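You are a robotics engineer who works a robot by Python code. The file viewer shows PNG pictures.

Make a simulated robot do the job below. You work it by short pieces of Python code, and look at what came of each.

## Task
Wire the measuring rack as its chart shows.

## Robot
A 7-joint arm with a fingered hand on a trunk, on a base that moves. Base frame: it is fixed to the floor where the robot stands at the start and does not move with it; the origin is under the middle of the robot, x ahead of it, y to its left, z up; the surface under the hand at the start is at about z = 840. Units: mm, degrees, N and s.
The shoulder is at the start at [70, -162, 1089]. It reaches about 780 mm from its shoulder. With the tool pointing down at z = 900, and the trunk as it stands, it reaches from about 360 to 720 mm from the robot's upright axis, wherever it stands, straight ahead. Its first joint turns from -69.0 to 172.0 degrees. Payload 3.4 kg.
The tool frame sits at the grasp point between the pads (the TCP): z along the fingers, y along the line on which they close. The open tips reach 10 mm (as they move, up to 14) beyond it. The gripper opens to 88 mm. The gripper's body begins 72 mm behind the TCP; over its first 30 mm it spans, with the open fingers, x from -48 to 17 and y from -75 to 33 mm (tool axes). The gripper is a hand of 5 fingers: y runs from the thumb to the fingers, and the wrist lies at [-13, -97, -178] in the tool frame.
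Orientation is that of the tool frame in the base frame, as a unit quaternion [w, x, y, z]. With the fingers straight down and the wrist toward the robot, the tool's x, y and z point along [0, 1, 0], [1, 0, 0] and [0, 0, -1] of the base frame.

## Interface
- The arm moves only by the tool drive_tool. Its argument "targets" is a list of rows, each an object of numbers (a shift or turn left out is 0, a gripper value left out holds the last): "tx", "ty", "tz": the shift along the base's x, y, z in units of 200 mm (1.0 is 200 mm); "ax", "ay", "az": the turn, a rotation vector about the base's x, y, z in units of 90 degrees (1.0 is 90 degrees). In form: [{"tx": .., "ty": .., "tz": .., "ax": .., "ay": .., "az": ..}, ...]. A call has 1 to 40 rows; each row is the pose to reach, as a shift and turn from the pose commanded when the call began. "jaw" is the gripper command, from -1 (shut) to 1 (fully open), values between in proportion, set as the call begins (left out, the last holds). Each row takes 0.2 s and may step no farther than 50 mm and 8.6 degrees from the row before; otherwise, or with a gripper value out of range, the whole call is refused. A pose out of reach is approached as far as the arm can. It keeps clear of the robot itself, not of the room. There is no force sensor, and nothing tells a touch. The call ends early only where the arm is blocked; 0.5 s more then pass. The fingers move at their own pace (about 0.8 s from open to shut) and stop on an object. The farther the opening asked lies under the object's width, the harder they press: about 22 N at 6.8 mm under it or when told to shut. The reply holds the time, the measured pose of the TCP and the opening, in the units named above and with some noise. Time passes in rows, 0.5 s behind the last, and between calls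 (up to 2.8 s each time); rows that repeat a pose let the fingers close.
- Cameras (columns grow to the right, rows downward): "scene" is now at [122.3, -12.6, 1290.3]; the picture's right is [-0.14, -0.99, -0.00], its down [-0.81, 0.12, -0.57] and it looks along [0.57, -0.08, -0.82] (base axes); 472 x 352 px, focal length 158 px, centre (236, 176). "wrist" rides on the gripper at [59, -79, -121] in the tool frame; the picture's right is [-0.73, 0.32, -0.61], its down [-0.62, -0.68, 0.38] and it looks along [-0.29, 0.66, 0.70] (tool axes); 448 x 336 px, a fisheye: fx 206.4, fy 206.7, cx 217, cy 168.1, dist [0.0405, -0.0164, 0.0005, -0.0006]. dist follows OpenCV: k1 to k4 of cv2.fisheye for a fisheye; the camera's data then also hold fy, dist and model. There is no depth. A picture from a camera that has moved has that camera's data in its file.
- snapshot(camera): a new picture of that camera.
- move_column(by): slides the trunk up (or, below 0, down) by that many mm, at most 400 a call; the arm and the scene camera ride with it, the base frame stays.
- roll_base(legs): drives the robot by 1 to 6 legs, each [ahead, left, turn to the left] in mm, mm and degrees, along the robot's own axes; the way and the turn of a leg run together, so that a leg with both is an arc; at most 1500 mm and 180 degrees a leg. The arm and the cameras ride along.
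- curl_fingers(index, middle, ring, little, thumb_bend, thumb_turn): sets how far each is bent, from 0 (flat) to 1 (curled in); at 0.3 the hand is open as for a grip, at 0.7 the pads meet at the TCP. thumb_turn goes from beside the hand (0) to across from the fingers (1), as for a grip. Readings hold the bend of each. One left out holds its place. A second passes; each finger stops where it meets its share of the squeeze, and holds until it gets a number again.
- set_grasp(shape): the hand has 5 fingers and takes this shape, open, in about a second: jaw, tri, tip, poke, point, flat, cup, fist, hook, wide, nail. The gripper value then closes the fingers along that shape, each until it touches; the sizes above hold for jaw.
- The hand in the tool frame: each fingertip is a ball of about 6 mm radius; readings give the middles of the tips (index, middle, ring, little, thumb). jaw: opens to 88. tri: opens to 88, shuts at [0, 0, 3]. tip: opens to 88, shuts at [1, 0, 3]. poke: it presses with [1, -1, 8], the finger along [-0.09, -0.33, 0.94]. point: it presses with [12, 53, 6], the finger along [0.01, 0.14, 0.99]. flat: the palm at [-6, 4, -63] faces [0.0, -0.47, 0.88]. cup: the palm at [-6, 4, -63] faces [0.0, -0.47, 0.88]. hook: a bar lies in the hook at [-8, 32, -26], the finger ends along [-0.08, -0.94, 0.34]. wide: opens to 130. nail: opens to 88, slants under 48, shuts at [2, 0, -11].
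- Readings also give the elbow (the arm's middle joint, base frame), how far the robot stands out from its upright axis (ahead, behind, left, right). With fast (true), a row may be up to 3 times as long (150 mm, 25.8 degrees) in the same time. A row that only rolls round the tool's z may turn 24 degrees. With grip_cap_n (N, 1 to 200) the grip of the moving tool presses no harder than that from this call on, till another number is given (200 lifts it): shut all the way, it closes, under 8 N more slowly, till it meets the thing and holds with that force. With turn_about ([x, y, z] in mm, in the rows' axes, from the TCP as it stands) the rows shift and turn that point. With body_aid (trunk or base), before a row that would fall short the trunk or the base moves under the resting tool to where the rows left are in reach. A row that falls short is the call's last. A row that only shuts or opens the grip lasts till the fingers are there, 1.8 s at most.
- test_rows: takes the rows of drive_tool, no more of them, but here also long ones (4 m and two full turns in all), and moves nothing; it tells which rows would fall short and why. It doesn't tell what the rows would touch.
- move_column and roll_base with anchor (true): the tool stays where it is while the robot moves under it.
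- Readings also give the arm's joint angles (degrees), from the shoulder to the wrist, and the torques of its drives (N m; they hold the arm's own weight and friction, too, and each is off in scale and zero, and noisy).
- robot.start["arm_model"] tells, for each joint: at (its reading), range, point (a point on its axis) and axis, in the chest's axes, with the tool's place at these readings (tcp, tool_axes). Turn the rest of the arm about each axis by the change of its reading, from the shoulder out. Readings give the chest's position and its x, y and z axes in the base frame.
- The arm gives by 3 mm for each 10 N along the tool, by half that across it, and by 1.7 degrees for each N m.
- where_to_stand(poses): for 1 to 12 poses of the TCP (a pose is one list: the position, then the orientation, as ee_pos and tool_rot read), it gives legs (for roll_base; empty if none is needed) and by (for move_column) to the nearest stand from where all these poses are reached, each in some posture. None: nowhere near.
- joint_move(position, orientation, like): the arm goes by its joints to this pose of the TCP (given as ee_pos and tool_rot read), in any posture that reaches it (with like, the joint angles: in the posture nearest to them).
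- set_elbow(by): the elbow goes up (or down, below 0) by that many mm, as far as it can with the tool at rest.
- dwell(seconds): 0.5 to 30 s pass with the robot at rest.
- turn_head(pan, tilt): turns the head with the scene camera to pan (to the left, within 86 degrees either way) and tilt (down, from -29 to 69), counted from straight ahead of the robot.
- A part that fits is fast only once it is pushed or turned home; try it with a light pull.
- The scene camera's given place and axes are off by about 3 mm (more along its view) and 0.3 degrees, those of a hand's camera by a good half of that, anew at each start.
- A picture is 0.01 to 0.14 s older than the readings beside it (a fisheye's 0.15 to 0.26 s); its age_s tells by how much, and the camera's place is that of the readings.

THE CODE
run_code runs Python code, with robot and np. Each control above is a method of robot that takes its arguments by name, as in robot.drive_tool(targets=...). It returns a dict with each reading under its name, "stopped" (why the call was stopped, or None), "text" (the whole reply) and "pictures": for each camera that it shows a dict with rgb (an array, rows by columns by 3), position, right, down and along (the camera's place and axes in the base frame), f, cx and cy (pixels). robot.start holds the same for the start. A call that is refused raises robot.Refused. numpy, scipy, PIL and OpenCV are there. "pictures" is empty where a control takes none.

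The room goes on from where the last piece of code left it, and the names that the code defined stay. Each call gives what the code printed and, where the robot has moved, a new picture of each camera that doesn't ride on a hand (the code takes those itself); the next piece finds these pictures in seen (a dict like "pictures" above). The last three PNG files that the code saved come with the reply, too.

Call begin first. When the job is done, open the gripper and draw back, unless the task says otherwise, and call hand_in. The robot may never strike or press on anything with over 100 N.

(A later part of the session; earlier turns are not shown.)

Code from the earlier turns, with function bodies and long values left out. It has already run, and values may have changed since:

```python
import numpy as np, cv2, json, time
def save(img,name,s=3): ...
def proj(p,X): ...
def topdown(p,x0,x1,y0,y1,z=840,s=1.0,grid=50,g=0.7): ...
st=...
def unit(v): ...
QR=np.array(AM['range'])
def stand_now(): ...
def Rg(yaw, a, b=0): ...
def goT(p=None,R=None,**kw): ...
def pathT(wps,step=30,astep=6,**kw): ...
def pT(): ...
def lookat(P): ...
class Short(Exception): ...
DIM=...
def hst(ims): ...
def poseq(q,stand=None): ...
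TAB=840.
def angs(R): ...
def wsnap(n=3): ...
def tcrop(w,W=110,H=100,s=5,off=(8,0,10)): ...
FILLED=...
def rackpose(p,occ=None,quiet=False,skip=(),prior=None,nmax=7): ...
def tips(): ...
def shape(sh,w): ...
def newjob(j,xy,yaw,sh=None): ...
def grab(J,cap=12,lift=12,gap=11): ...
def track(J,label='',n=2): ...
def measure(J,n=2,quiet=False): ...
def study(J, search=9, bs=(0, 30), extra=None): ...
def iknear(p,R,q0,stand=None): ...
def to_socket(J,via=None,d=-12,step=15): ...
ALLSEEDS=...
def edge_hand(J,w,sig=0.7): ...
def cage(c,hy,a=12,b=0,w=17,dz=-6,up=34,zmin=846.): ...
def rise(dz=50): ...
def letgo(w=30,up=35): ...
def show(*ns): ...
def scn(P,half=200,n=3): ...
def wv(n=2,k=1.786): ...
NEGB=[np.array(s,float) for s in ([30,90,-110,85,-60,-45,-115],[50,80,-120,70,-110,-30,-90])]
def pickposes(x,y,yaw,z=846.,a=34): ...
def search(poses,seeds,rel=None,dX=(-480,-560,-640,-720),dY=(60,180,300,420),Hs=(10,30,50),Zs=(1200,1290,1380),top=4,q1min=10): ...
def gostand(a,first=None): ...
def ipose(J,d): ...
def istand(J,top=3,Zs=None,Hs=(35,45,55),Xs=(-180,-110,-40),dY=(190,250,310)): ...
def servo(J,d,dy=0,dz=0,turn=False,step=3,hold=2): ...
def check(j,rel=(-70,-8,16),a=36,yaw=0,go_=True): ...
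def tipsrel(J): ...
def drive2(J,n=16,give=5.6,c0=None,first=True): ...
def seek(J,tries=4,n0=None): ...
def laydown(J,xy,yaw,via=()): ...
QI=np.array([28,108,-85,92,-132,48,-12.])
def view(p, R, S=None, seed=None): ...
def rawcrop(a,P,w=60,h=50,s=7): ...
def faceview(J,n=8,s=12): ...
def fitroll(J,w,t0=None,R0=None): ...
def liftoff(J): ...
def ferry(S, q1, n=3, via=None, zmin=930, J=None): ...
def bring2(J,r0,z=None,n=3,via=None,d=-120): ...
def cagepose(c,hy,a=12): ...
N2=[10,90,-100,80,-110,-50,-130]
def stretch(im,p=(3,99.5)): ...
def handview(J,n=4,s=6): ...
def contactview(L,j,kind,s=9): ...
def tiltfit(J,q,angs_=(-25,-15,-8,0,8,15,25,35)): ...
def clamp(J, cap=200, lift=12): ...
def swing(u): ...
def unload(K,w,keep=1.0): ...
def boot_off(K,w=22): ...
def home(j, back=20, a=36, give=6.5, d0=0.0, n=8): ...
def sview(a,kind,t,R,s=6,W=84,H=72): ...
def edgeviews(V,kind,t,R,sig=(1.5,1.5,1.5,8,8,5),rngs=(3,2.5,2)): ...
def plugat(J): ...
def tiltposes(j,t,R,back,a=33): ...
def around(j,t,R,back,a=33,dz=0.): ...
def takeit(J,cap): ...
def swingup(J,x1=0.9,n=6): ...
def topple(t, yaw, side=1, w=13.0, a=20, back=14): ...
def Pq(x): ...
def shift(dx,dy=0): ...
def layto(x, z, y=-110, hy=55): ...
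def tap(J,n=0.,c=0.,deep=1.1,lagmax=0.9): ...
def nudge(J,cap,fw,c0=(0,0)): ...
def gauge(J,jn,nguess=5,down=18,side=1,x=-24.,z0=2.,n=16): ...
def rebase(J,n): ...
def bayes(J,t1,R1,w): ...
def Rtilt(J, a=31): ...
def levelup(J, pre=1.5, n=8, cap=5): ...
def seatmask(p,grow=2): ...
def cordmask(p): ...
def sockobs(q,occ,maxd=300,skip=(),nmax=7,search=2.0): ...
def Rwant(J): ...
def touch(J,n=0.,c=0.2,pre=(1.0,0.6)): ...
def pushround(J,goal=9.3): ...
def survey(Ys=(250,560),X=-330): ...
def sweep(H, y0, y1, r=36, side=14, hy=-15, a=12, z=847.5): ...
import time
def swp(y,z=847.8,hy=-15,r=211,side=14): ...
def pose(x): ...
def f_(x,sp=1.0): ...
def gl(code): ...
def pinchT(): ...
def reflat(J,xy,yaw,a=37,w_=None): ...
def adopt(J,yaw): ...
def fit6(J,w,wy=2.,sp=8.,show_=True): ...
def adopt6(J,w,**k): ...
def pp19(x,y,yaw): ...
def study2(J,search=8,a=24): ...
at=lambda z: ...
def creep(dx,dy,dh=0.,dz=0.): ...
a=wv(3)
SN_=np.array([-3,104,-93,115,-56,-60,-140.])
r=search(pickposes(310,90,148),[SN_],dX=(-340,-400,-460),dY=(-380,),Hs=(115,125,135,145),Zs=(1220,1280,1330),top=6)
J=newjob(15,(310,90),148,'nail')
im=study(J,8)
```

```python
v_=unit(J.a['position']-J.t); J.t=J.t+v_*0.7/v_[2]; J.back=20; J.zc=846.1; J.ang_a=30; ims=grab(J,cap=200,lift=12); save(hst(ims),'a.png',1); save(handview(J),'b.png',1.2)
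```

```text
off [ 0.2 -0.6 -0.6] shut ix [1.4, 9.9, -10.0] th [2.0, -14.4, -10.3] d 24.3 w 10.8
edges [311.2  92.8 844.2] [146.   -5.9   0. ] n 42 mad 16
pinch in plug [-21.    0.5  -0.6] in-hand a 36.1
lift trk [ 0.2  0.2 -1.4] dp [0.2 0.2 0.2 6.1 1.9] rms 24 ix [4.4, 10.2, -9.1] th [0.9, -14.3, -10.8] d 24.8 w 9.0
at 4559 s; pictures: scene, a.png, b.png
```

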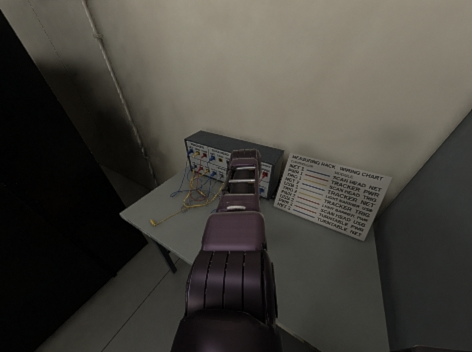

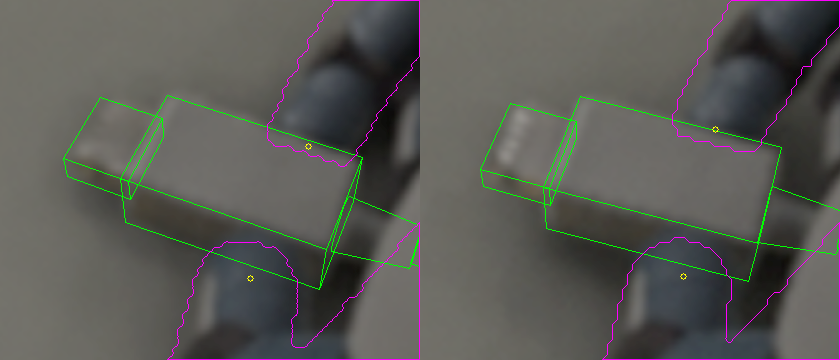

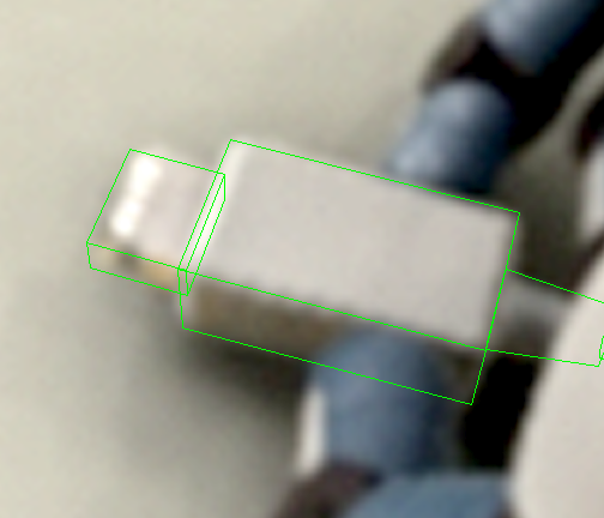

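```python
pathT([(pT()+[5,8,30],Rg(143,32)),(np.array([335,115,925.]),Rg(120,34))],step=10,astep=4,hold=1,quiet=True,free=False); im=track(J,'up'); print(st.q.round())
r=istand(J,Xs=(-170,-130),dY=(235,280),Hs=(50,56),Zs=(1280,1310))
p,R=ipose(J,-140); q1=iknear(p,R,r[0][3][0],r[0][2])[0]; s0=stand_now()
for u in np.linspace(0,1,9):
    q_=st.q+(q1-st.q)*u; h_=s0[2]+(r[0][2][2]-s0[2])*u; t_,R_=poseq(q_,(0,0,h_,1300)); ax=R_@J.Rh; print(round(u,2),t_.round(),np.round(angs(ax)))
save(wv(2),'a.png',1)
```

```text
up trk [-2.   0.7 -0.8] dp [-2.   0.7  0.4  2.   2.2] rms 17 ix [2.0, 9.6, -9.7] th [1.8, -14.6, -11.2] d 24.2 w 9.5
[  -7.  104.  -83.  116.  -35.  -58. -141.]
28.1 33 (-130, 506, 56, 1310) [  30  107  -92   93 -136   52    7] [  26   91  -75   56 -120   48  -24]
27.2 33 (-130, 506, 56, 1280) [  32  111  -90   96 -134   54    3] [  24   96  -71   60 -119   50  -25]
20.8 33 (-130, 506, 50, 1310) [  35  102  -85   93 -138   60    0] [  37   85  -72   56 -130   56  -28]
0.0 [398. 395. 945.] [121.   0.  -1.]
0.12 [401. 352. 940.] [114.   7.  17.]
0.25 [412. 295. 936.] [103.   6.  33.]
0.38 [432. 225. 929.] [93. -1. 44.]
0.5 [461. 143. 920.] [ 81. -12.  47.]
0.62 [499.  49. 915.] [ 64. -22.  41.]
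0.75 [541. -55. 922.] [ 41. -26.  27.]
0.88 [ 579. -167.  947.] [ 18. -18.  10.]
1.0 [ 604. -281.  995.] [-0.  0.  0.]
at 4562 s; pictures: scene, a.png
```

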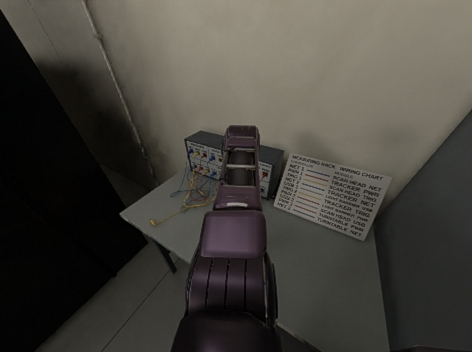

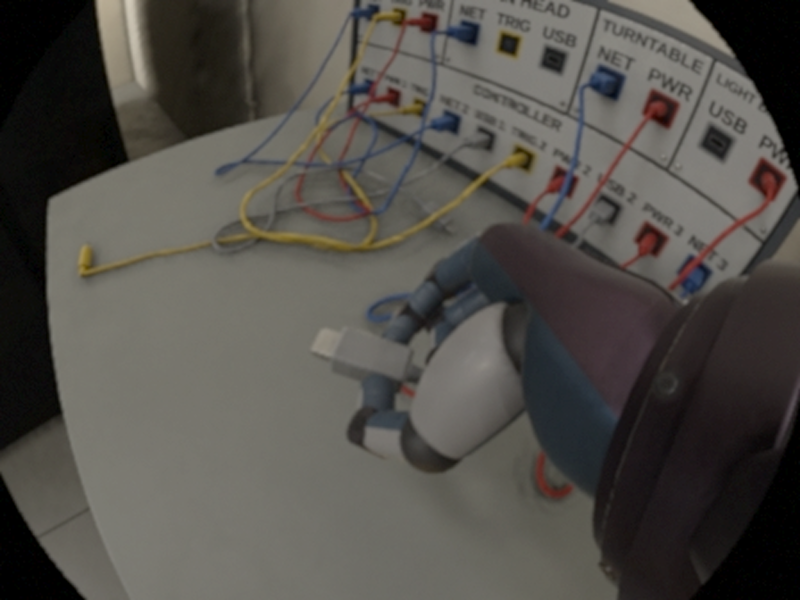

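```python
bring2(J,r[0],z=945,n=8,via=(365,180),d=-150); save(track(J,'there'),'a.png',1); save(wv(2),'b.png',1); save(scn((480,130,900),220),'c.png',1)
```

```text
leg 1 [346. 131. 950.] trk [-0.4  0.2 -0.9] dp [-0.4  0.2 -0.9  4.1 -1.6] rms 11 ix [2.0, 9.6, -9.7] th [1.4, -13.2, -11.4] d 22.9 w 9.4
leg 2 [348. 148. 956.] trk [-0.2  0.3 -2.5] dp [-0.2  0.3 -1.   2.8 -1.6] rms 21 ix [2.0, 9.6, -9.7] th [1.4, -13.2, -11.4] d 22.9 w 9.3
leg 3 [353. 169. 966.] trk [ 0.2  0.6 -1.1] dp [ 0.2  0.6 -0.2  1.2  0. ] rms 29 ix [3.7, 9.7, -9.6] th [2.5, -14.5, -10.9] d 24.3 w 9.3
leg 4 [367. 181. 973.] trk [0.1 0.4 0. ] dp [ 0.1  0.4 -0.2  2.8  0.4] rms 11 ix [3.7, 9.7, -9.6] th [2.3, -13.8, -11.1] d 23.6 w 9.3
leg 5 [388. 197. 983.] trk [-0.4  0.3 -1.3] dp [-0.4  0.3  0.1  5.1  0.2] rms 32 ix [3.7, 9.7, -9.6] th [2.3, -13.8, -11.1] d 23.6 w 9.4
leg 6 [409. 199. 985.] trk [-0.9  0.2 -0.3] dp [-0.9  0.2  0.   7.9  1. ] rms 19 ix [3.4, 10.3, -9.2] th [0.9, -14.4, -11.3] d 24.9 w 9.3
leg 7 [438. 209. 997.] trk [0.2 1.  1.3] dp [0.2 1.  1.1 2.2 4.6] rms 21 ix [3.5, 9.3, -9.9] th [2.6, -15.5, -11.2] d 24.9 w 9.2
leg 8 [ 470.  226. 1009.] trk [-0.7  1.4 -0. ] dp [-0.7  1.4  0.6  4.4  1.8] rms 16 ix [1.8, 9.4, -8.8] th [0.7, -15.8, -10.9] d 25.3 w 8.2
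[  27.  113.  -95.  108. -145.   56.   21.] [ 470.  226. 1009.]
there trk [-0.9  1.3  0. ] dp [-0.9  1.3  0.6  4.   1.1] rms 16 ix [1.8, 9.4, -8.8] th [0.7, -15.8, -10.9] d 25.3 w 8.2
at 4594 s; pictures: scene, a.png, b.png, c.png
```

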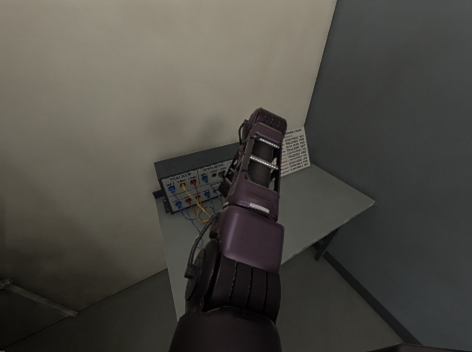

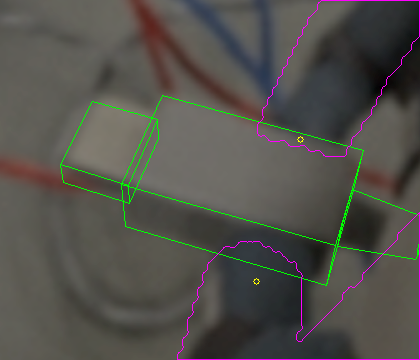

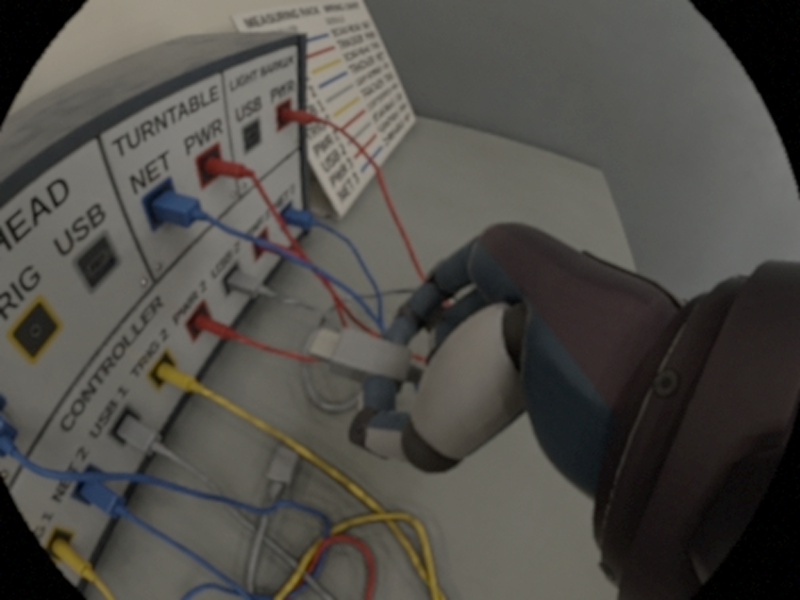

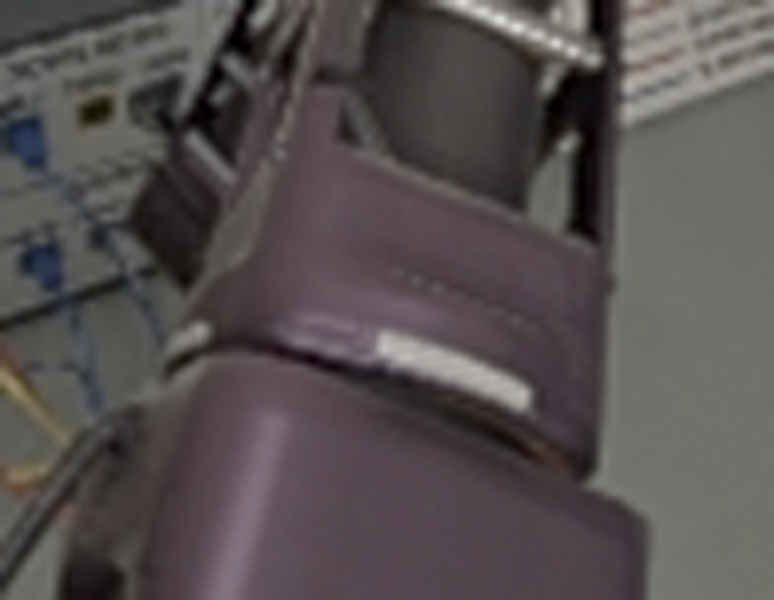

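```python
goT(pT()+[50,0,0],step=10,hold=1,quiet=True,free=False); track(J,'mid')
to_socket(J,d=-14,step=10); servo(J,-6,turn=True); measure(J); save(handview(J),'a.png',1.3); save(wv(2),'b.png',1); print(tips())
```

```text
mid trk [-2.2  1.2  0.1] dp [-2.2  1.2  0.4  3.7  0.7] rms 27 ix [1.8, 9.4, -8.8] th [0.7, -15.8, -10.9] d 25.3 w 8.2
  tip [-15.4   0.7  -0.9] ang [ 2. -1. -1.] trk [-2.8  1.  -1.2] dp [-2.8  1.   0.   6.  -0.6] off [-1.3 -0.4 -0.2] n 5
  tip [-5.8  0.1  0.1] ang [ 0. -1. -0.] trk [-2.6  1.  -1.6] dp [-2.6  1.   0.1  6.2 -1.1] off [-1.2 -0.7  0.4] n 5
ix [1.4, 9.3, -9.8] th [0.1, -15.1, -10.3] d 24.4 w 8.9
at 4599 s; pictures: scene, a.png, b.png
```

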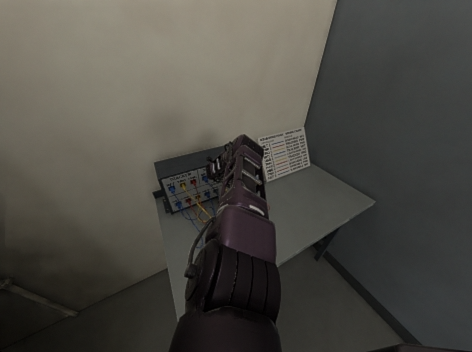

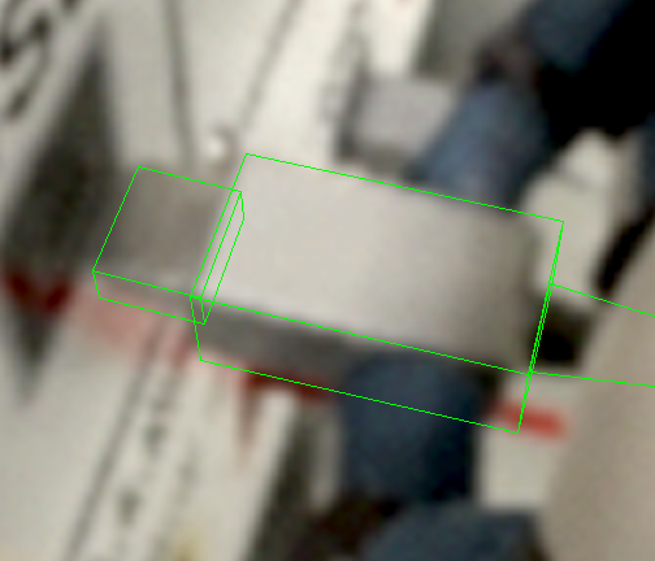

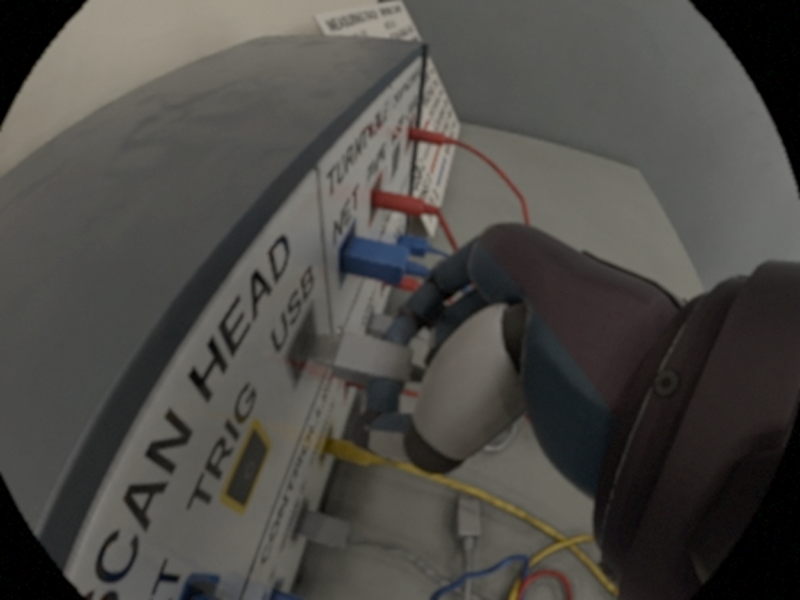

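```python
w=wsnap(6); ims=[]; xe0=J.xe.copy()
for x0_ in (-2.6,-0.8,0.5):
    J.xe=xe0.copy(); J.xe[0]=x0_; edge_hand(J,w); print(x0_,J.xe.round(1),len(J.ob),round(J.rms))
c_=w['rgb'][165:225,160:245].astype(float); c_=(np.clip((c_-np.percentile(c_,2))/(np.percentile(c_,99.5)-np.percentile(c_,2)),0,1)*255).astype(np.uint8)
save(cv2.resize(c_,None,fx=10,fy=10,interpolation=cv2.INTER_CUBIC),'a.png',1); save(handview(J),'b.png',1.3); show('edgeobs'); show('edgedefs'); show('tipprior')
```

```text
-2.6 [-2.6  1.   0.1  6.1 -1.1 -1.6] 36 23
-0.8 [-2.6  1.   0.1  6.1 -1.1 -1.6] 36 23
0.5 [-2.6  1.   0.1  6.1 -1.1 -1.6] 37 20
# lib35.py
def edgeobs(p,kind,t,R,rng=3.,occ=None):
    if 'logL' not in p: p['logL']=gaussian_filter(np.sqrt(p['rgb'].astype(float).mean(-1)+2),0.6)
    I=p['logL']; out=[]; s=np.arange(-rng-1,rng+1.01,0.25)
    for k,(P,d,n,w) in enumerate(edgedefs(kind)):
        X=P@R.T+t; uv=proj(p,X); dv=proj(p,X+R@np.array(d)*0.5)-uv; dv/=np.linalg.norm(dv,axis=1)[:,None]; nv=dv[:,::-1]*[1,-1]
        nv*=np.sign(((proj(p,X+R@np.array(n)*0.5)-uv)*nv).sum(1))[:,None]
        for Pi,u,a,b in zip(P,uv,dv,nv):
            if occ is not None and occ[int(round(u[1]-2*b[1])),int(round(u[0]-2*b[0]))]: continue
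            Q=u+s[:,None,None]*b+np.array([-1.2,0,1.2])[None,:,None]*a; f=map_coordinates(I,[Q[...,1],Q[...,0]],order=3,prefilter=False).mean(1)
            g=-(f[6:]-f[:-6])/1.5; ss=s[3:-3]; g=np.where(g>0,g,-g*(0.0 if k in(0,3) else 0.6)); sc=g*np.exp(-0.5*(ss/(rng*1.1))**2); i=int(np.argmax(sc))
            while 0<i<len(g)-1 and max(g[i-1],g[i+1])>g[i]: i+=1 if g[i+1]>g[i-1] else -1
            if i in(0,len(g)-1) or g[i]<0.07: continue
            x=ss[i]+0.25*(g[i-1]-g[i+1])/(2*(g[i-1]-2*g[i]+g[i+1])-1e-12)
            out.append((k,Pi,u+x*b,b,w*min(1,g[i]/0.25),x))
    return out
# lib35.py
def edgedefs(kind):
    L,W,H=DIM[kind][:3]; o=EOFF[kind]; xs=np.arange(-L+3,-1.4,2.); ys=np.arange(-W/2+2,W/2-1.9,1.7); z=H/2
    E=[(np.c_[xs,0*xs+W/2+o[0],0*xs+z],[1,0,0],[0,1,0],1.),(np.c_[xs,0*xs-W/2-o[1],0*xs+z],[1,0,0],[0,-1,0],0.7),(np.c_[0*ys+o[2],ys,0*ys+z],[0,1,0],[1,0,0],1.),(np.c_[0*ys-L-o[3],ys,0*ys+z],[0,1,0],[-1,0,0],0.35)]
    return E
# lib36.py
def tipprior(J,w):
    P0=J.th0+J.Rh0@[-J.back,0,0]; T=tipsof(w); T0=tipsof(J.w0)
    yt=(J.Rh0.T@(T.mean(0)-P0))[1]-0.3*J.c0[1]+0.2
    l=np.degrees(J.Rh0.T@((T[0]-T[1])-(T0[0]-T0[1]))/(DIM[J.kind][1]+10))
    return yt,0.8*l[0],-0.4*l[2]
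at 4599 s; pictures: a.png, b.png
```

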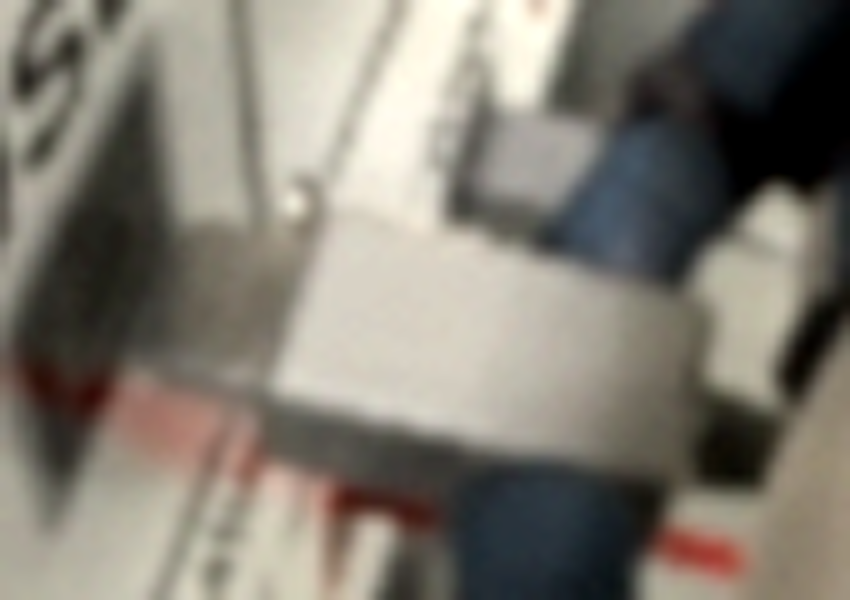

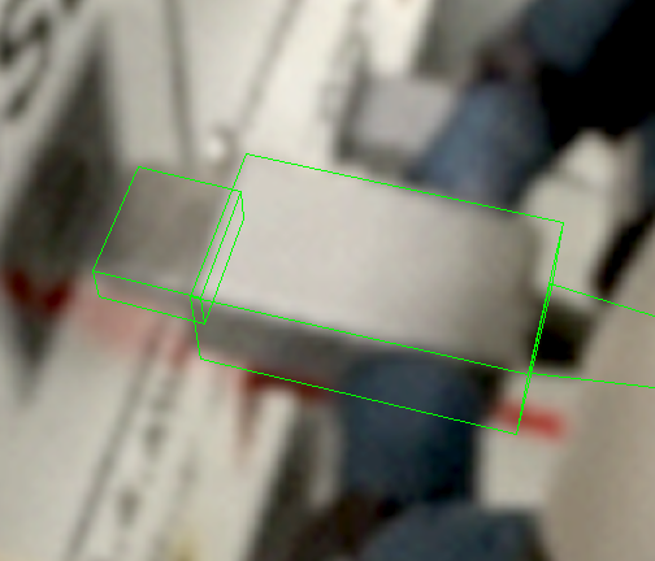

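```python
measure(J); ok=seek(J,3,n0=1.5); print(ok,tips()); save(handview(J),'a.png',1.3)
```

```text
tip [-5.9  0.2  0.2] ang [ 1. -1. -0.] trk [-2.6  1.  -1.4] dp [-2.6  1.   0.1  6.2 -1.1] off [-1.2 -0.7  0.4] n 5
peck 1.5 0.0 miss X [-0.5, -0.4, -0.5, -0.9, -0.3, -0.2] n,c 1.2 -0.4 ang [ 0. -2. -0.] dp [-2.2  0.8 -0.3  6.  -1.8]
peck 2.7 0.0 IN X [0.8, 0.9, 1.3, 1.8, 2.0, 2.6] n,c 2.4 -0.1 ang [ 3. -0. -1.] dp [-2.6  0.  -0.4  8.3 -0.6]
True ix [3.5, 10.6, -10.8] th [-0.4, -14.0, -11.7] d 24.9 w 8.2
at 4619 s; pictures: scene, a.png
```

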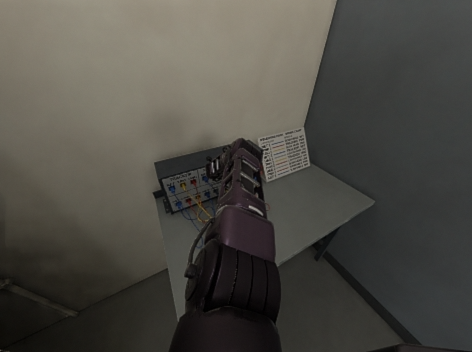

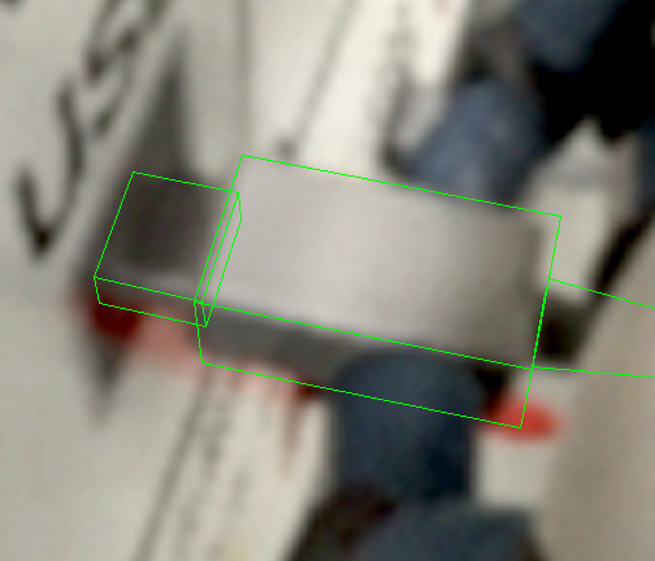

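```python
print(tipsrel(J).round(1)); im=drive2(J); save(im,'a.png',1); print(J.rel.round(1)); save(handview(J),'b.png',1.2)
```

```text
[-26.8  -2.2  -1.4]
fingers slide
depth/give(y,z) 2.9/0.1(-0.8,-1.3) 4.0/1.3(-0.4,0.6) 4.3/1.9(-2.0,0.8) 4.5/1.5(-1.7,0.2) 5.0/2.6(-1.0,-0.1) 5.2/3.3(-0.4,-0.1) 8.9/2.6(0.1,0.0) 9.2/3.8(0.2,-0.5) 9.0/4.3(0.1,-1.0) 8.8/5.8(0.3,-0.1) 9.1/5.5(-0.2,0.4) 8.7/5.3(0.5,0.8) 8.8/5.3(0.4,0.8) ix [2.7, 10.7, -8.5] th [-3.9, -13.3, -13.1] d 25.3 w 9.5
[8.8 3.5 3.9]
at 4630 s; pictures: scene, a.png, b.png
```

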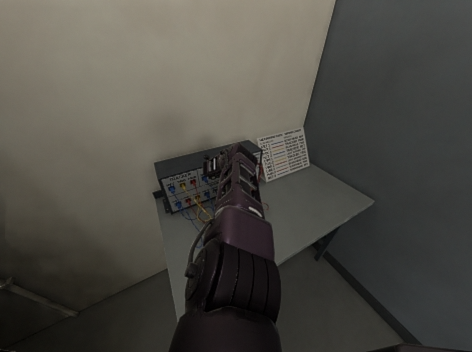

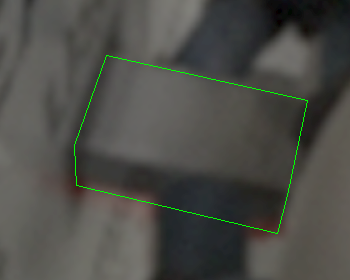

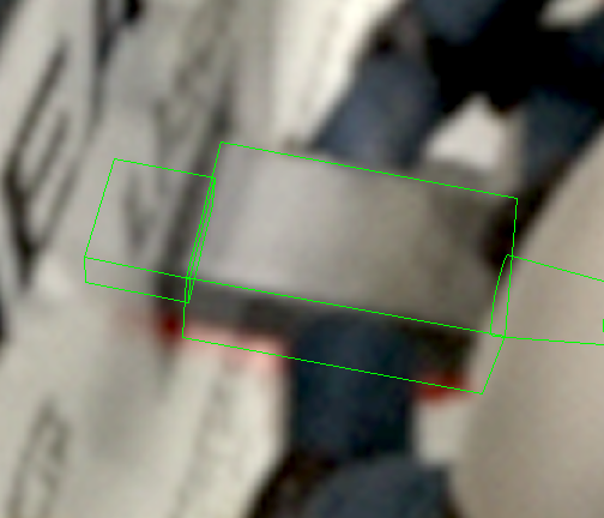

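```python
unload(J,26,1.5); FILLED[15]=0.; im=check(15,(-72,-10,34)); save(im if isinstance(im,np.ndarray) else im[-1],'a.png',1); save(wv(2),'b.png',1); print(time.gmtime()[3:5])
goT(pT()+[-80,0,40],step=16,hold=1,quiet=True); shape('nail',60); ims=survey((520,)); save(ims[0],'c.png',1)
```

```text
SH USB depth,across,turn [-1.71  1.04 -0.53] n 2 off [-0.3  0.7 -1.2]
(9, 40)
at 4647 s; pictures: scene, a.png, b.png, c.png
```

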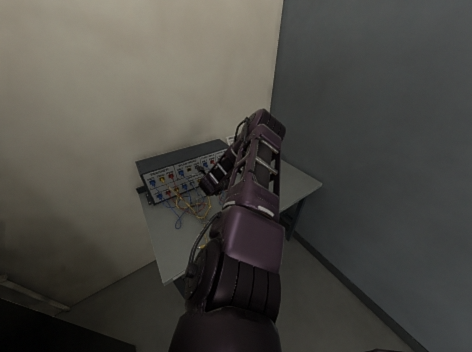

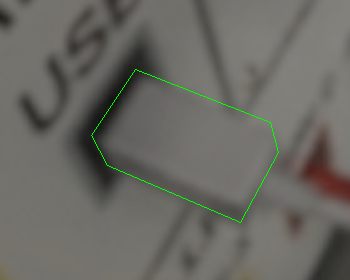

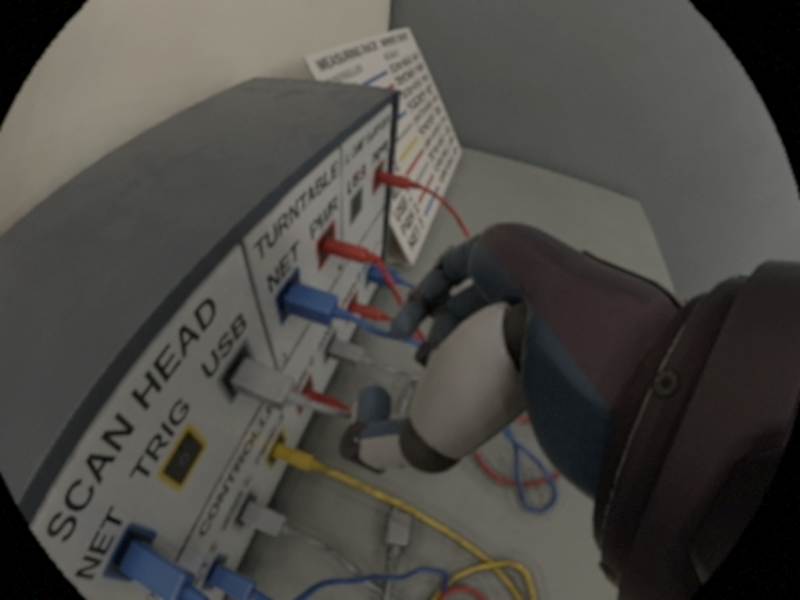

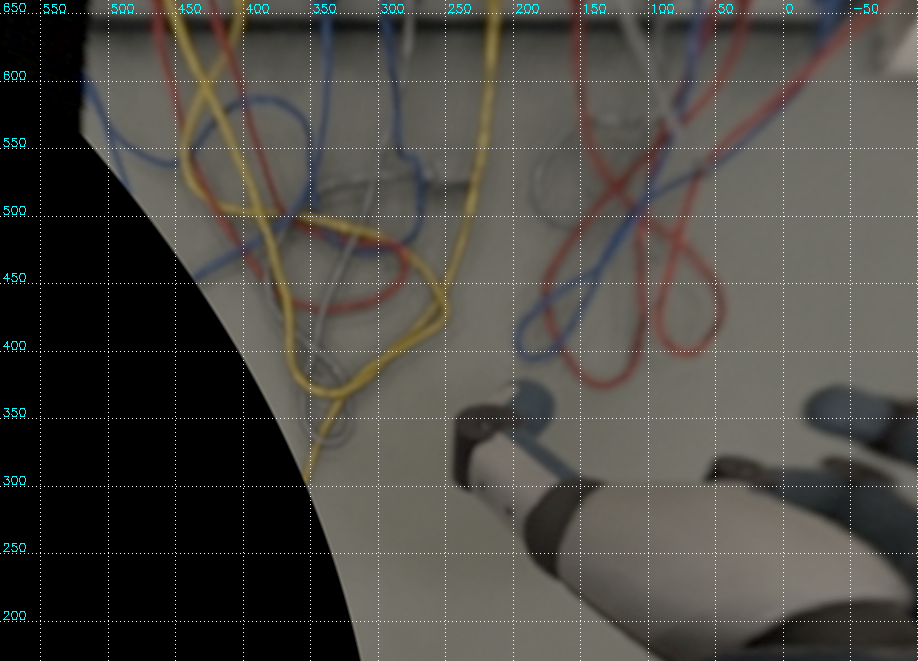

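```python
view(np.array([350,215,960.]),Rg(35,25),S=(-400,420,60,1250)); a=wv(5,2.2); save(a,'a.png',1); V1=st.w
goT([310,255,935],Rg(35,22,15),step=20,astep=6,hold=3,quiet=True); a=wv(5,2.2); save(a,'b.png',1); V2=st.w
save(topdown(V1,290,600,200,500,z=848,s=3),'c.png',1)
```

```text
at 4654 s; pictures: scene, a.png, b.png, c.png
```

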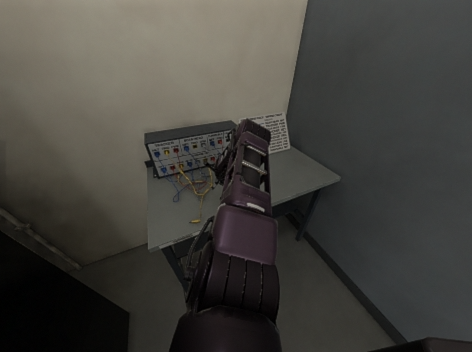

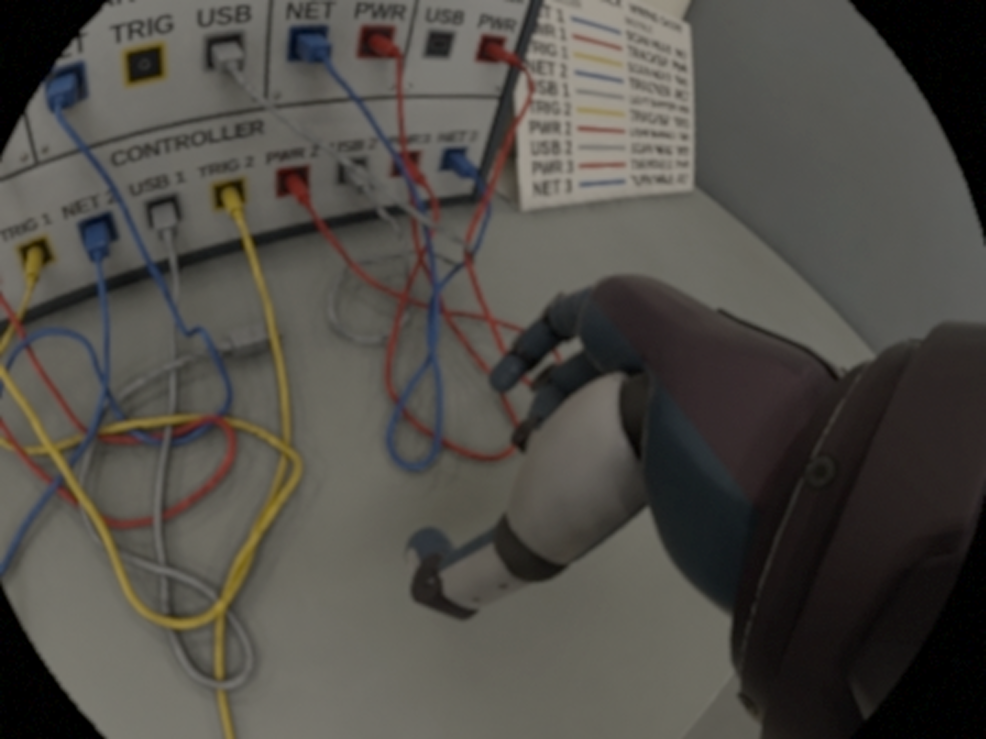

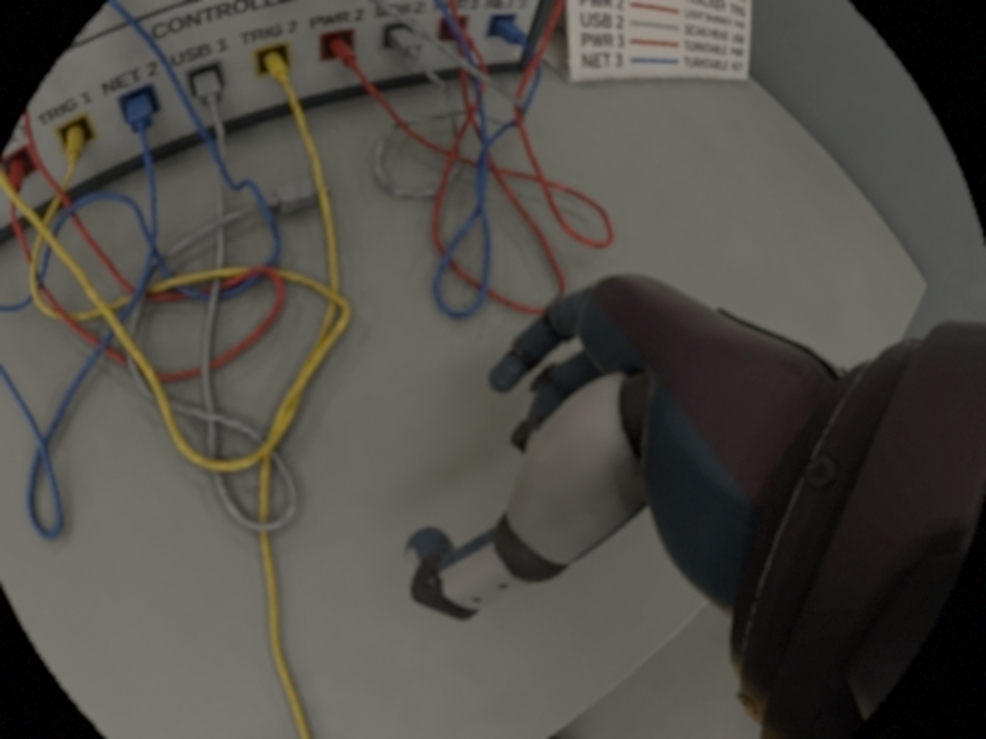

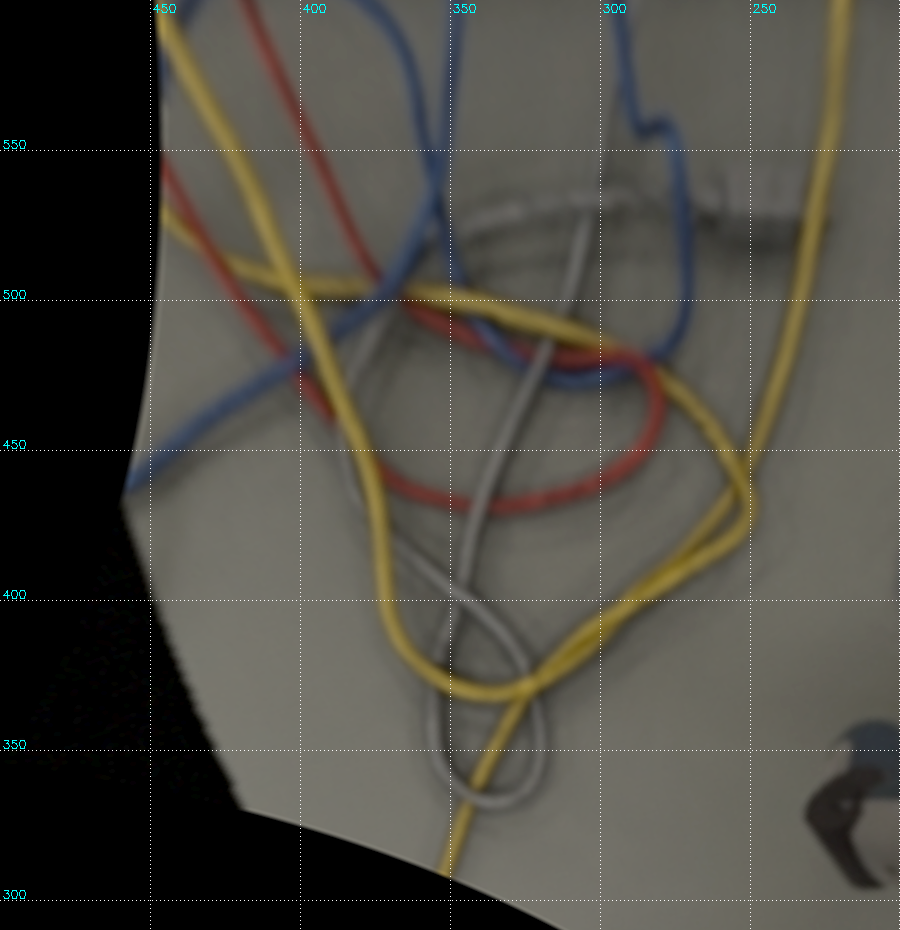

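```python
def zoomat(w,P,hw=34,s=7):
    u=proj(w,np.array([P],float))[0]; x0,y0=int(u[0]-hw),int(u[1]-hw); c=w['rgb'][max(y0,0):y0+2*hw,max(x0,0):x0+2*hw].astype(float); lo,hi=np.percentile(c,[1,99.7])
    return cv2.resize((np.clip((c-lo)/(hi-lo),0,1)*255).astype(np.uint8),(2*hw*s,2*hw*s),interpolation=cv2.INTER_CUBIC)
shape('nail',30); ims=[]; X_=np.array([370,324,847.])
for p_,R_ in (((325,285,872),Rg(30,34,0)),((335,300,880),Rg(20,40,-15)),((335,275,880),Rg(35,30,30))):
    try:
        goT(p_,R_,step=15,astep=6,hold=3,quiet=True); w=wsnap(8); ims.append(zoomat(w,X_,30,7))
    except Short as ex: print(ex)
save(np.hstack(ims),'a.png',1); print(st.q.round())
```

```text
[  26.   90.  -92.   52.  -17.   20. -127.]
at 4663 s; pictures: scene, a.png
```

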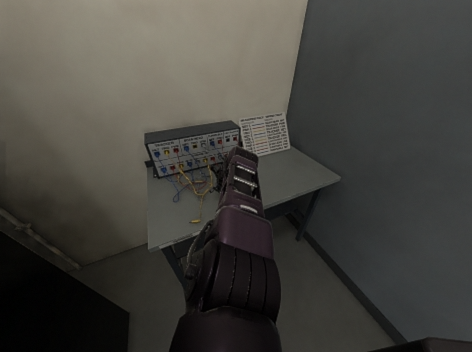

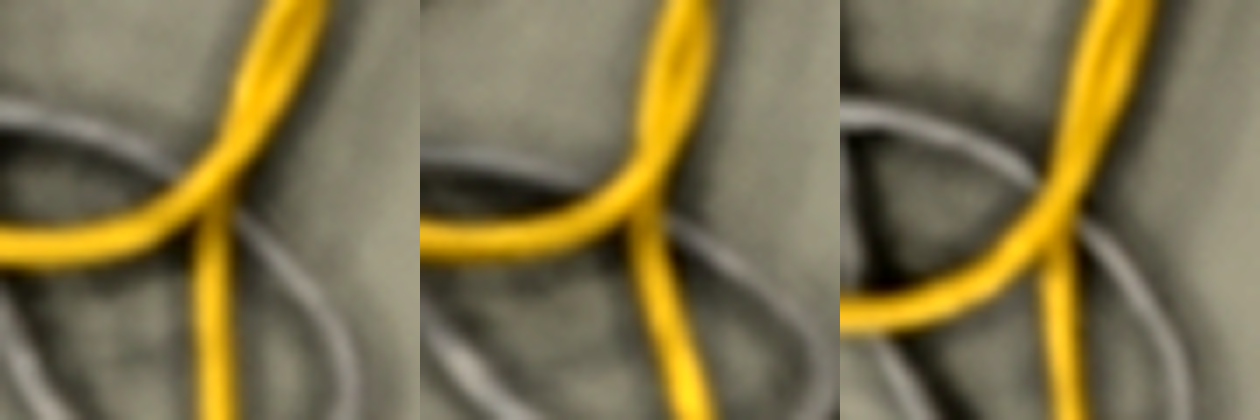

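```python
rise(70); c0_=np.array([463,264,852.]); P=[cagepose(c0_+[0,0,60],35,16),cagepose(c0_,35,16),cagepose(c0_+[0,-70,120],30,16),cagepose(c0_+[-30,-110,170],30,16)]
r=search(P,[QI],dX=(-680,-740,-800),dY=(160,240),Hs=(55,65),Zs=(1220,1280),top=3); gostand(r[0]); shape('nail',14); V=[]
for dp_,b_ in (((-35,-25,50),28),((-22,-18,36),0)):
    p,R=cagepose(c0_+dp_,35,16); goT(p,Rg(35,16,b_),step=20,astep=6,hold=3,quiet=True); V.append(rackpose(wsnap(4),quiet=True))
save(np.hstack([topdown(v,410,510,220,320,z=852,s=5,grid=20) for v in V]),'b.png',1); print(st.q.round(),[v['position'].round() for v in V])
```

```text
26.0 66 (-281, 388, 55, 1280) [  29   80  -66   63 -131   49  -54] [  20  106  -71   79 -115   40  -53]
22.2 66 (-281, 388, 55, 1220) [  22   88  -54   72 -128   55  -57] [  12  115  -64   82 -104   39  -59]
21.2 66 (-221, 388, 55, 1280) [  18   89  -65   84 -138   52  -35] [  12  115  -75   97 -128   35  -29]
stand [-276.  388.   55. 1283.] tcp [470. 262. 954.] q [  23.   87.  -55.   71. -129.   54.  -56.]
[  18.   82.  -63.   68. -136.   45.  -44.] [array([ 447.,  259., 1044.]), array([ 416.,  325., 1008.])]
at 4678 s; pictures: scene, b.png
```

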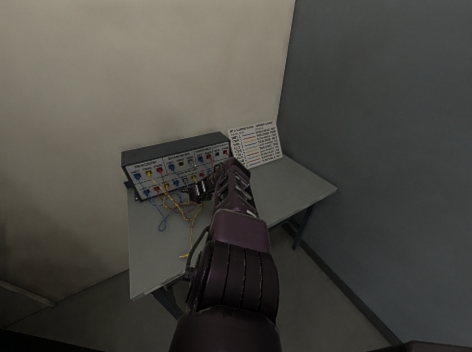

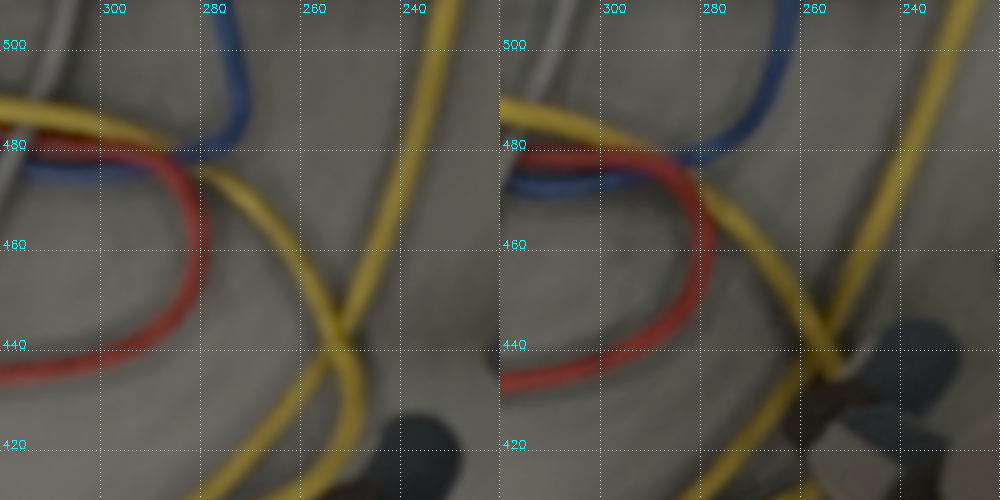

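```python
ims=cage((462,262,842.5),33,a=14,w=12,dz=-5.5,zmin=845.4); rise(25); ims.append(tcrop(wsnap(1),s=4)); print(tips())
save(hst(ims),'a.png',1); save(wv(2),'b.png',1)
```

```text
ix [2.8, 6.3, -9.8] th [2.2, -4.1, -12.3] d 10.7 w 0.0 [-1.3  0.3 -0.3]
ix [3.4, 8.2, -9.9] th [2.3, -3.7, -10.9] d 12.0 w 0.0
at 4685 s; pictures: scene, a.png, b.png
```

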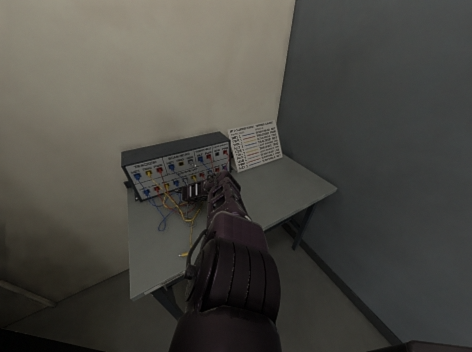

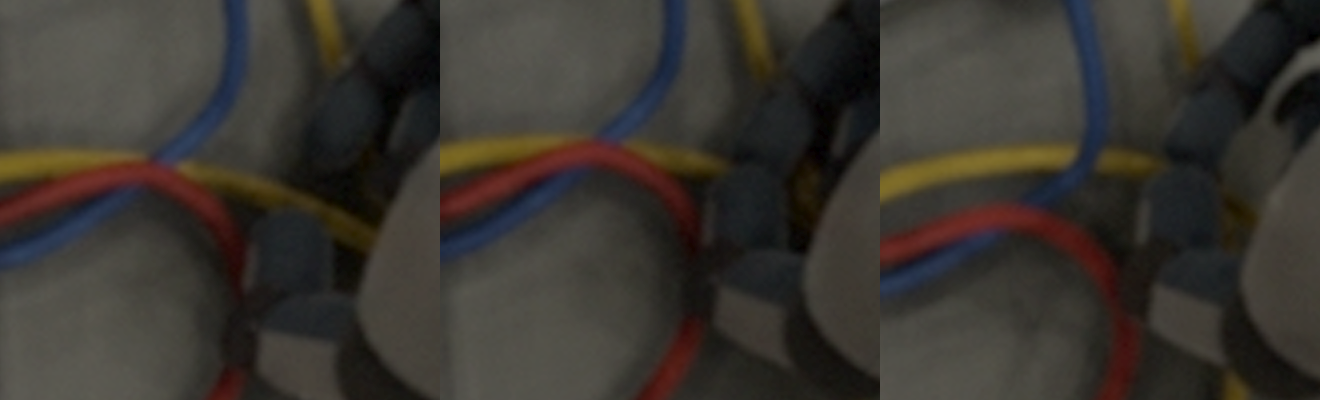

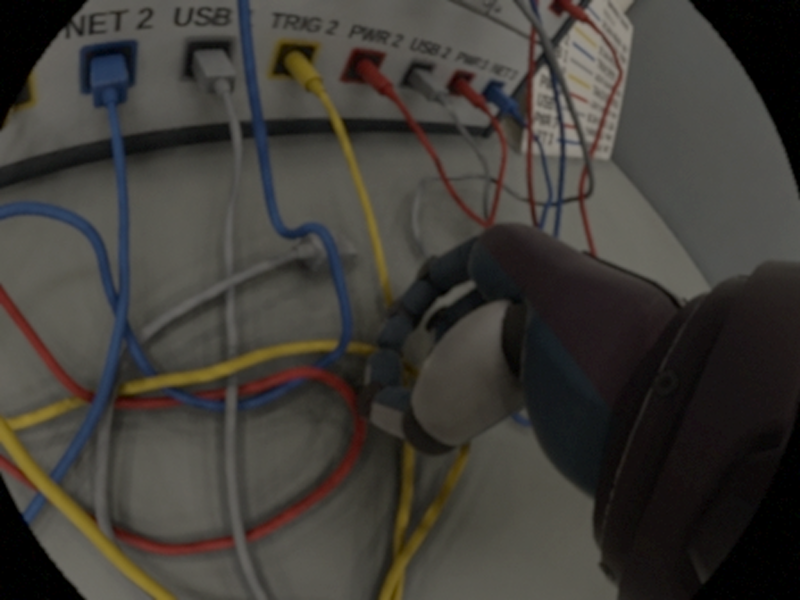

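```python
p0_=pT(); goT(p0_+[5,-30,25],step=8,hold=1,quiet=True,free=False); a=wv(1,1.3)
goT(p0_+[8,-62,45],step=8,hold=2,quiet=True,free=False); print(tips(),pT().round()); save(np.hstack([a,wv(2,1.3)]),'a.png',1); lookat((380,330,846)); save(scn((400,340,850),230),'b.png',1)
```

```text
ix [3.4, 8.2, -9.9] th [2.3, -3.7, -10.9] d 12.0 w 0.0 [472. 200. 904.]
at 4690 s; pictures: scene, a.png, b.png
```

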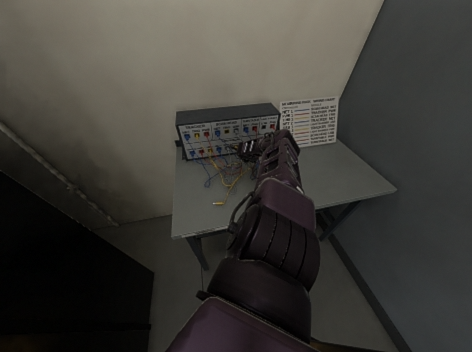

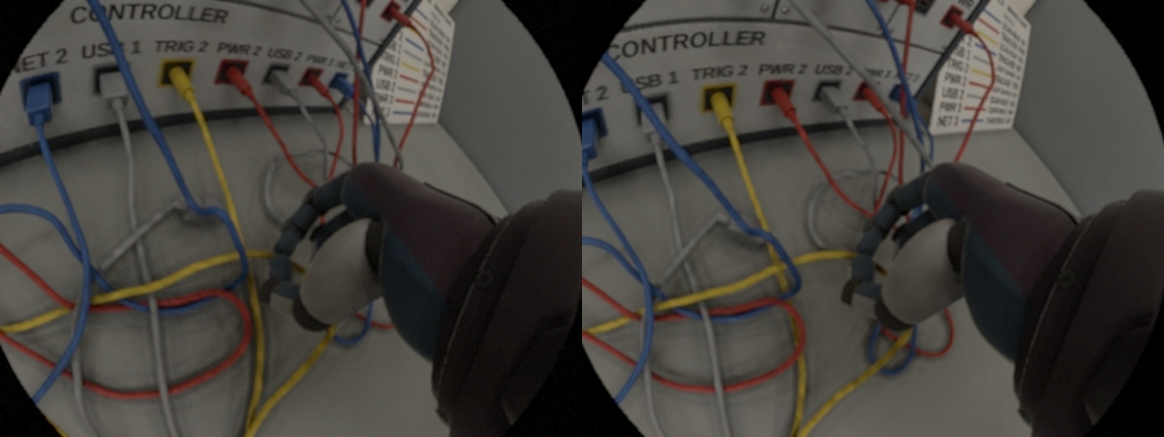

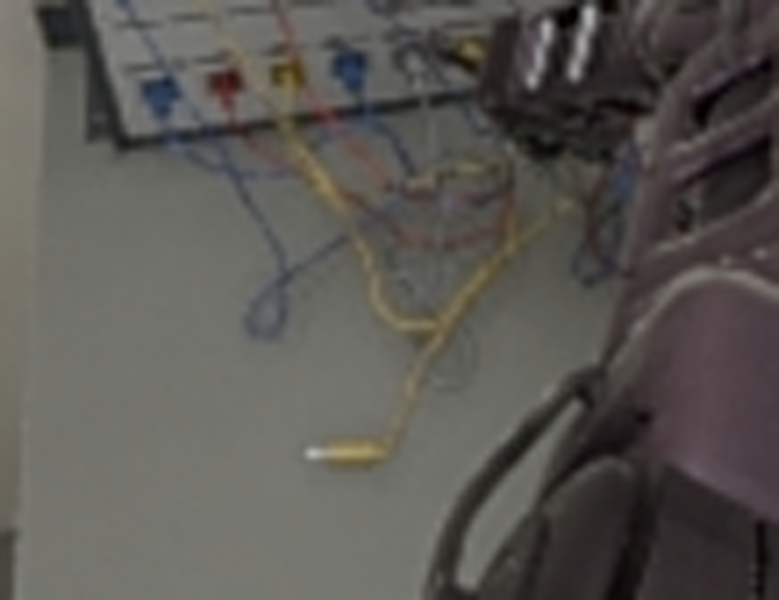

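```python
goT(p0_+[5,-50,-6],step=8,hold=1,quiet=True,free=False); letgo(16,45)
goT([380,235,945],Rg(35,20),step=18,astep=6,hold=2,quiet=True); a=wv(4,2); save(a,'a.png',1); V1=rackpose(st.w,quiet=True); save(topdown(V1,250,560,170,450,z=846,s=3),'b.png',1)
```

```text
at 4696 s; pictures: scene, a.png, b.png
```

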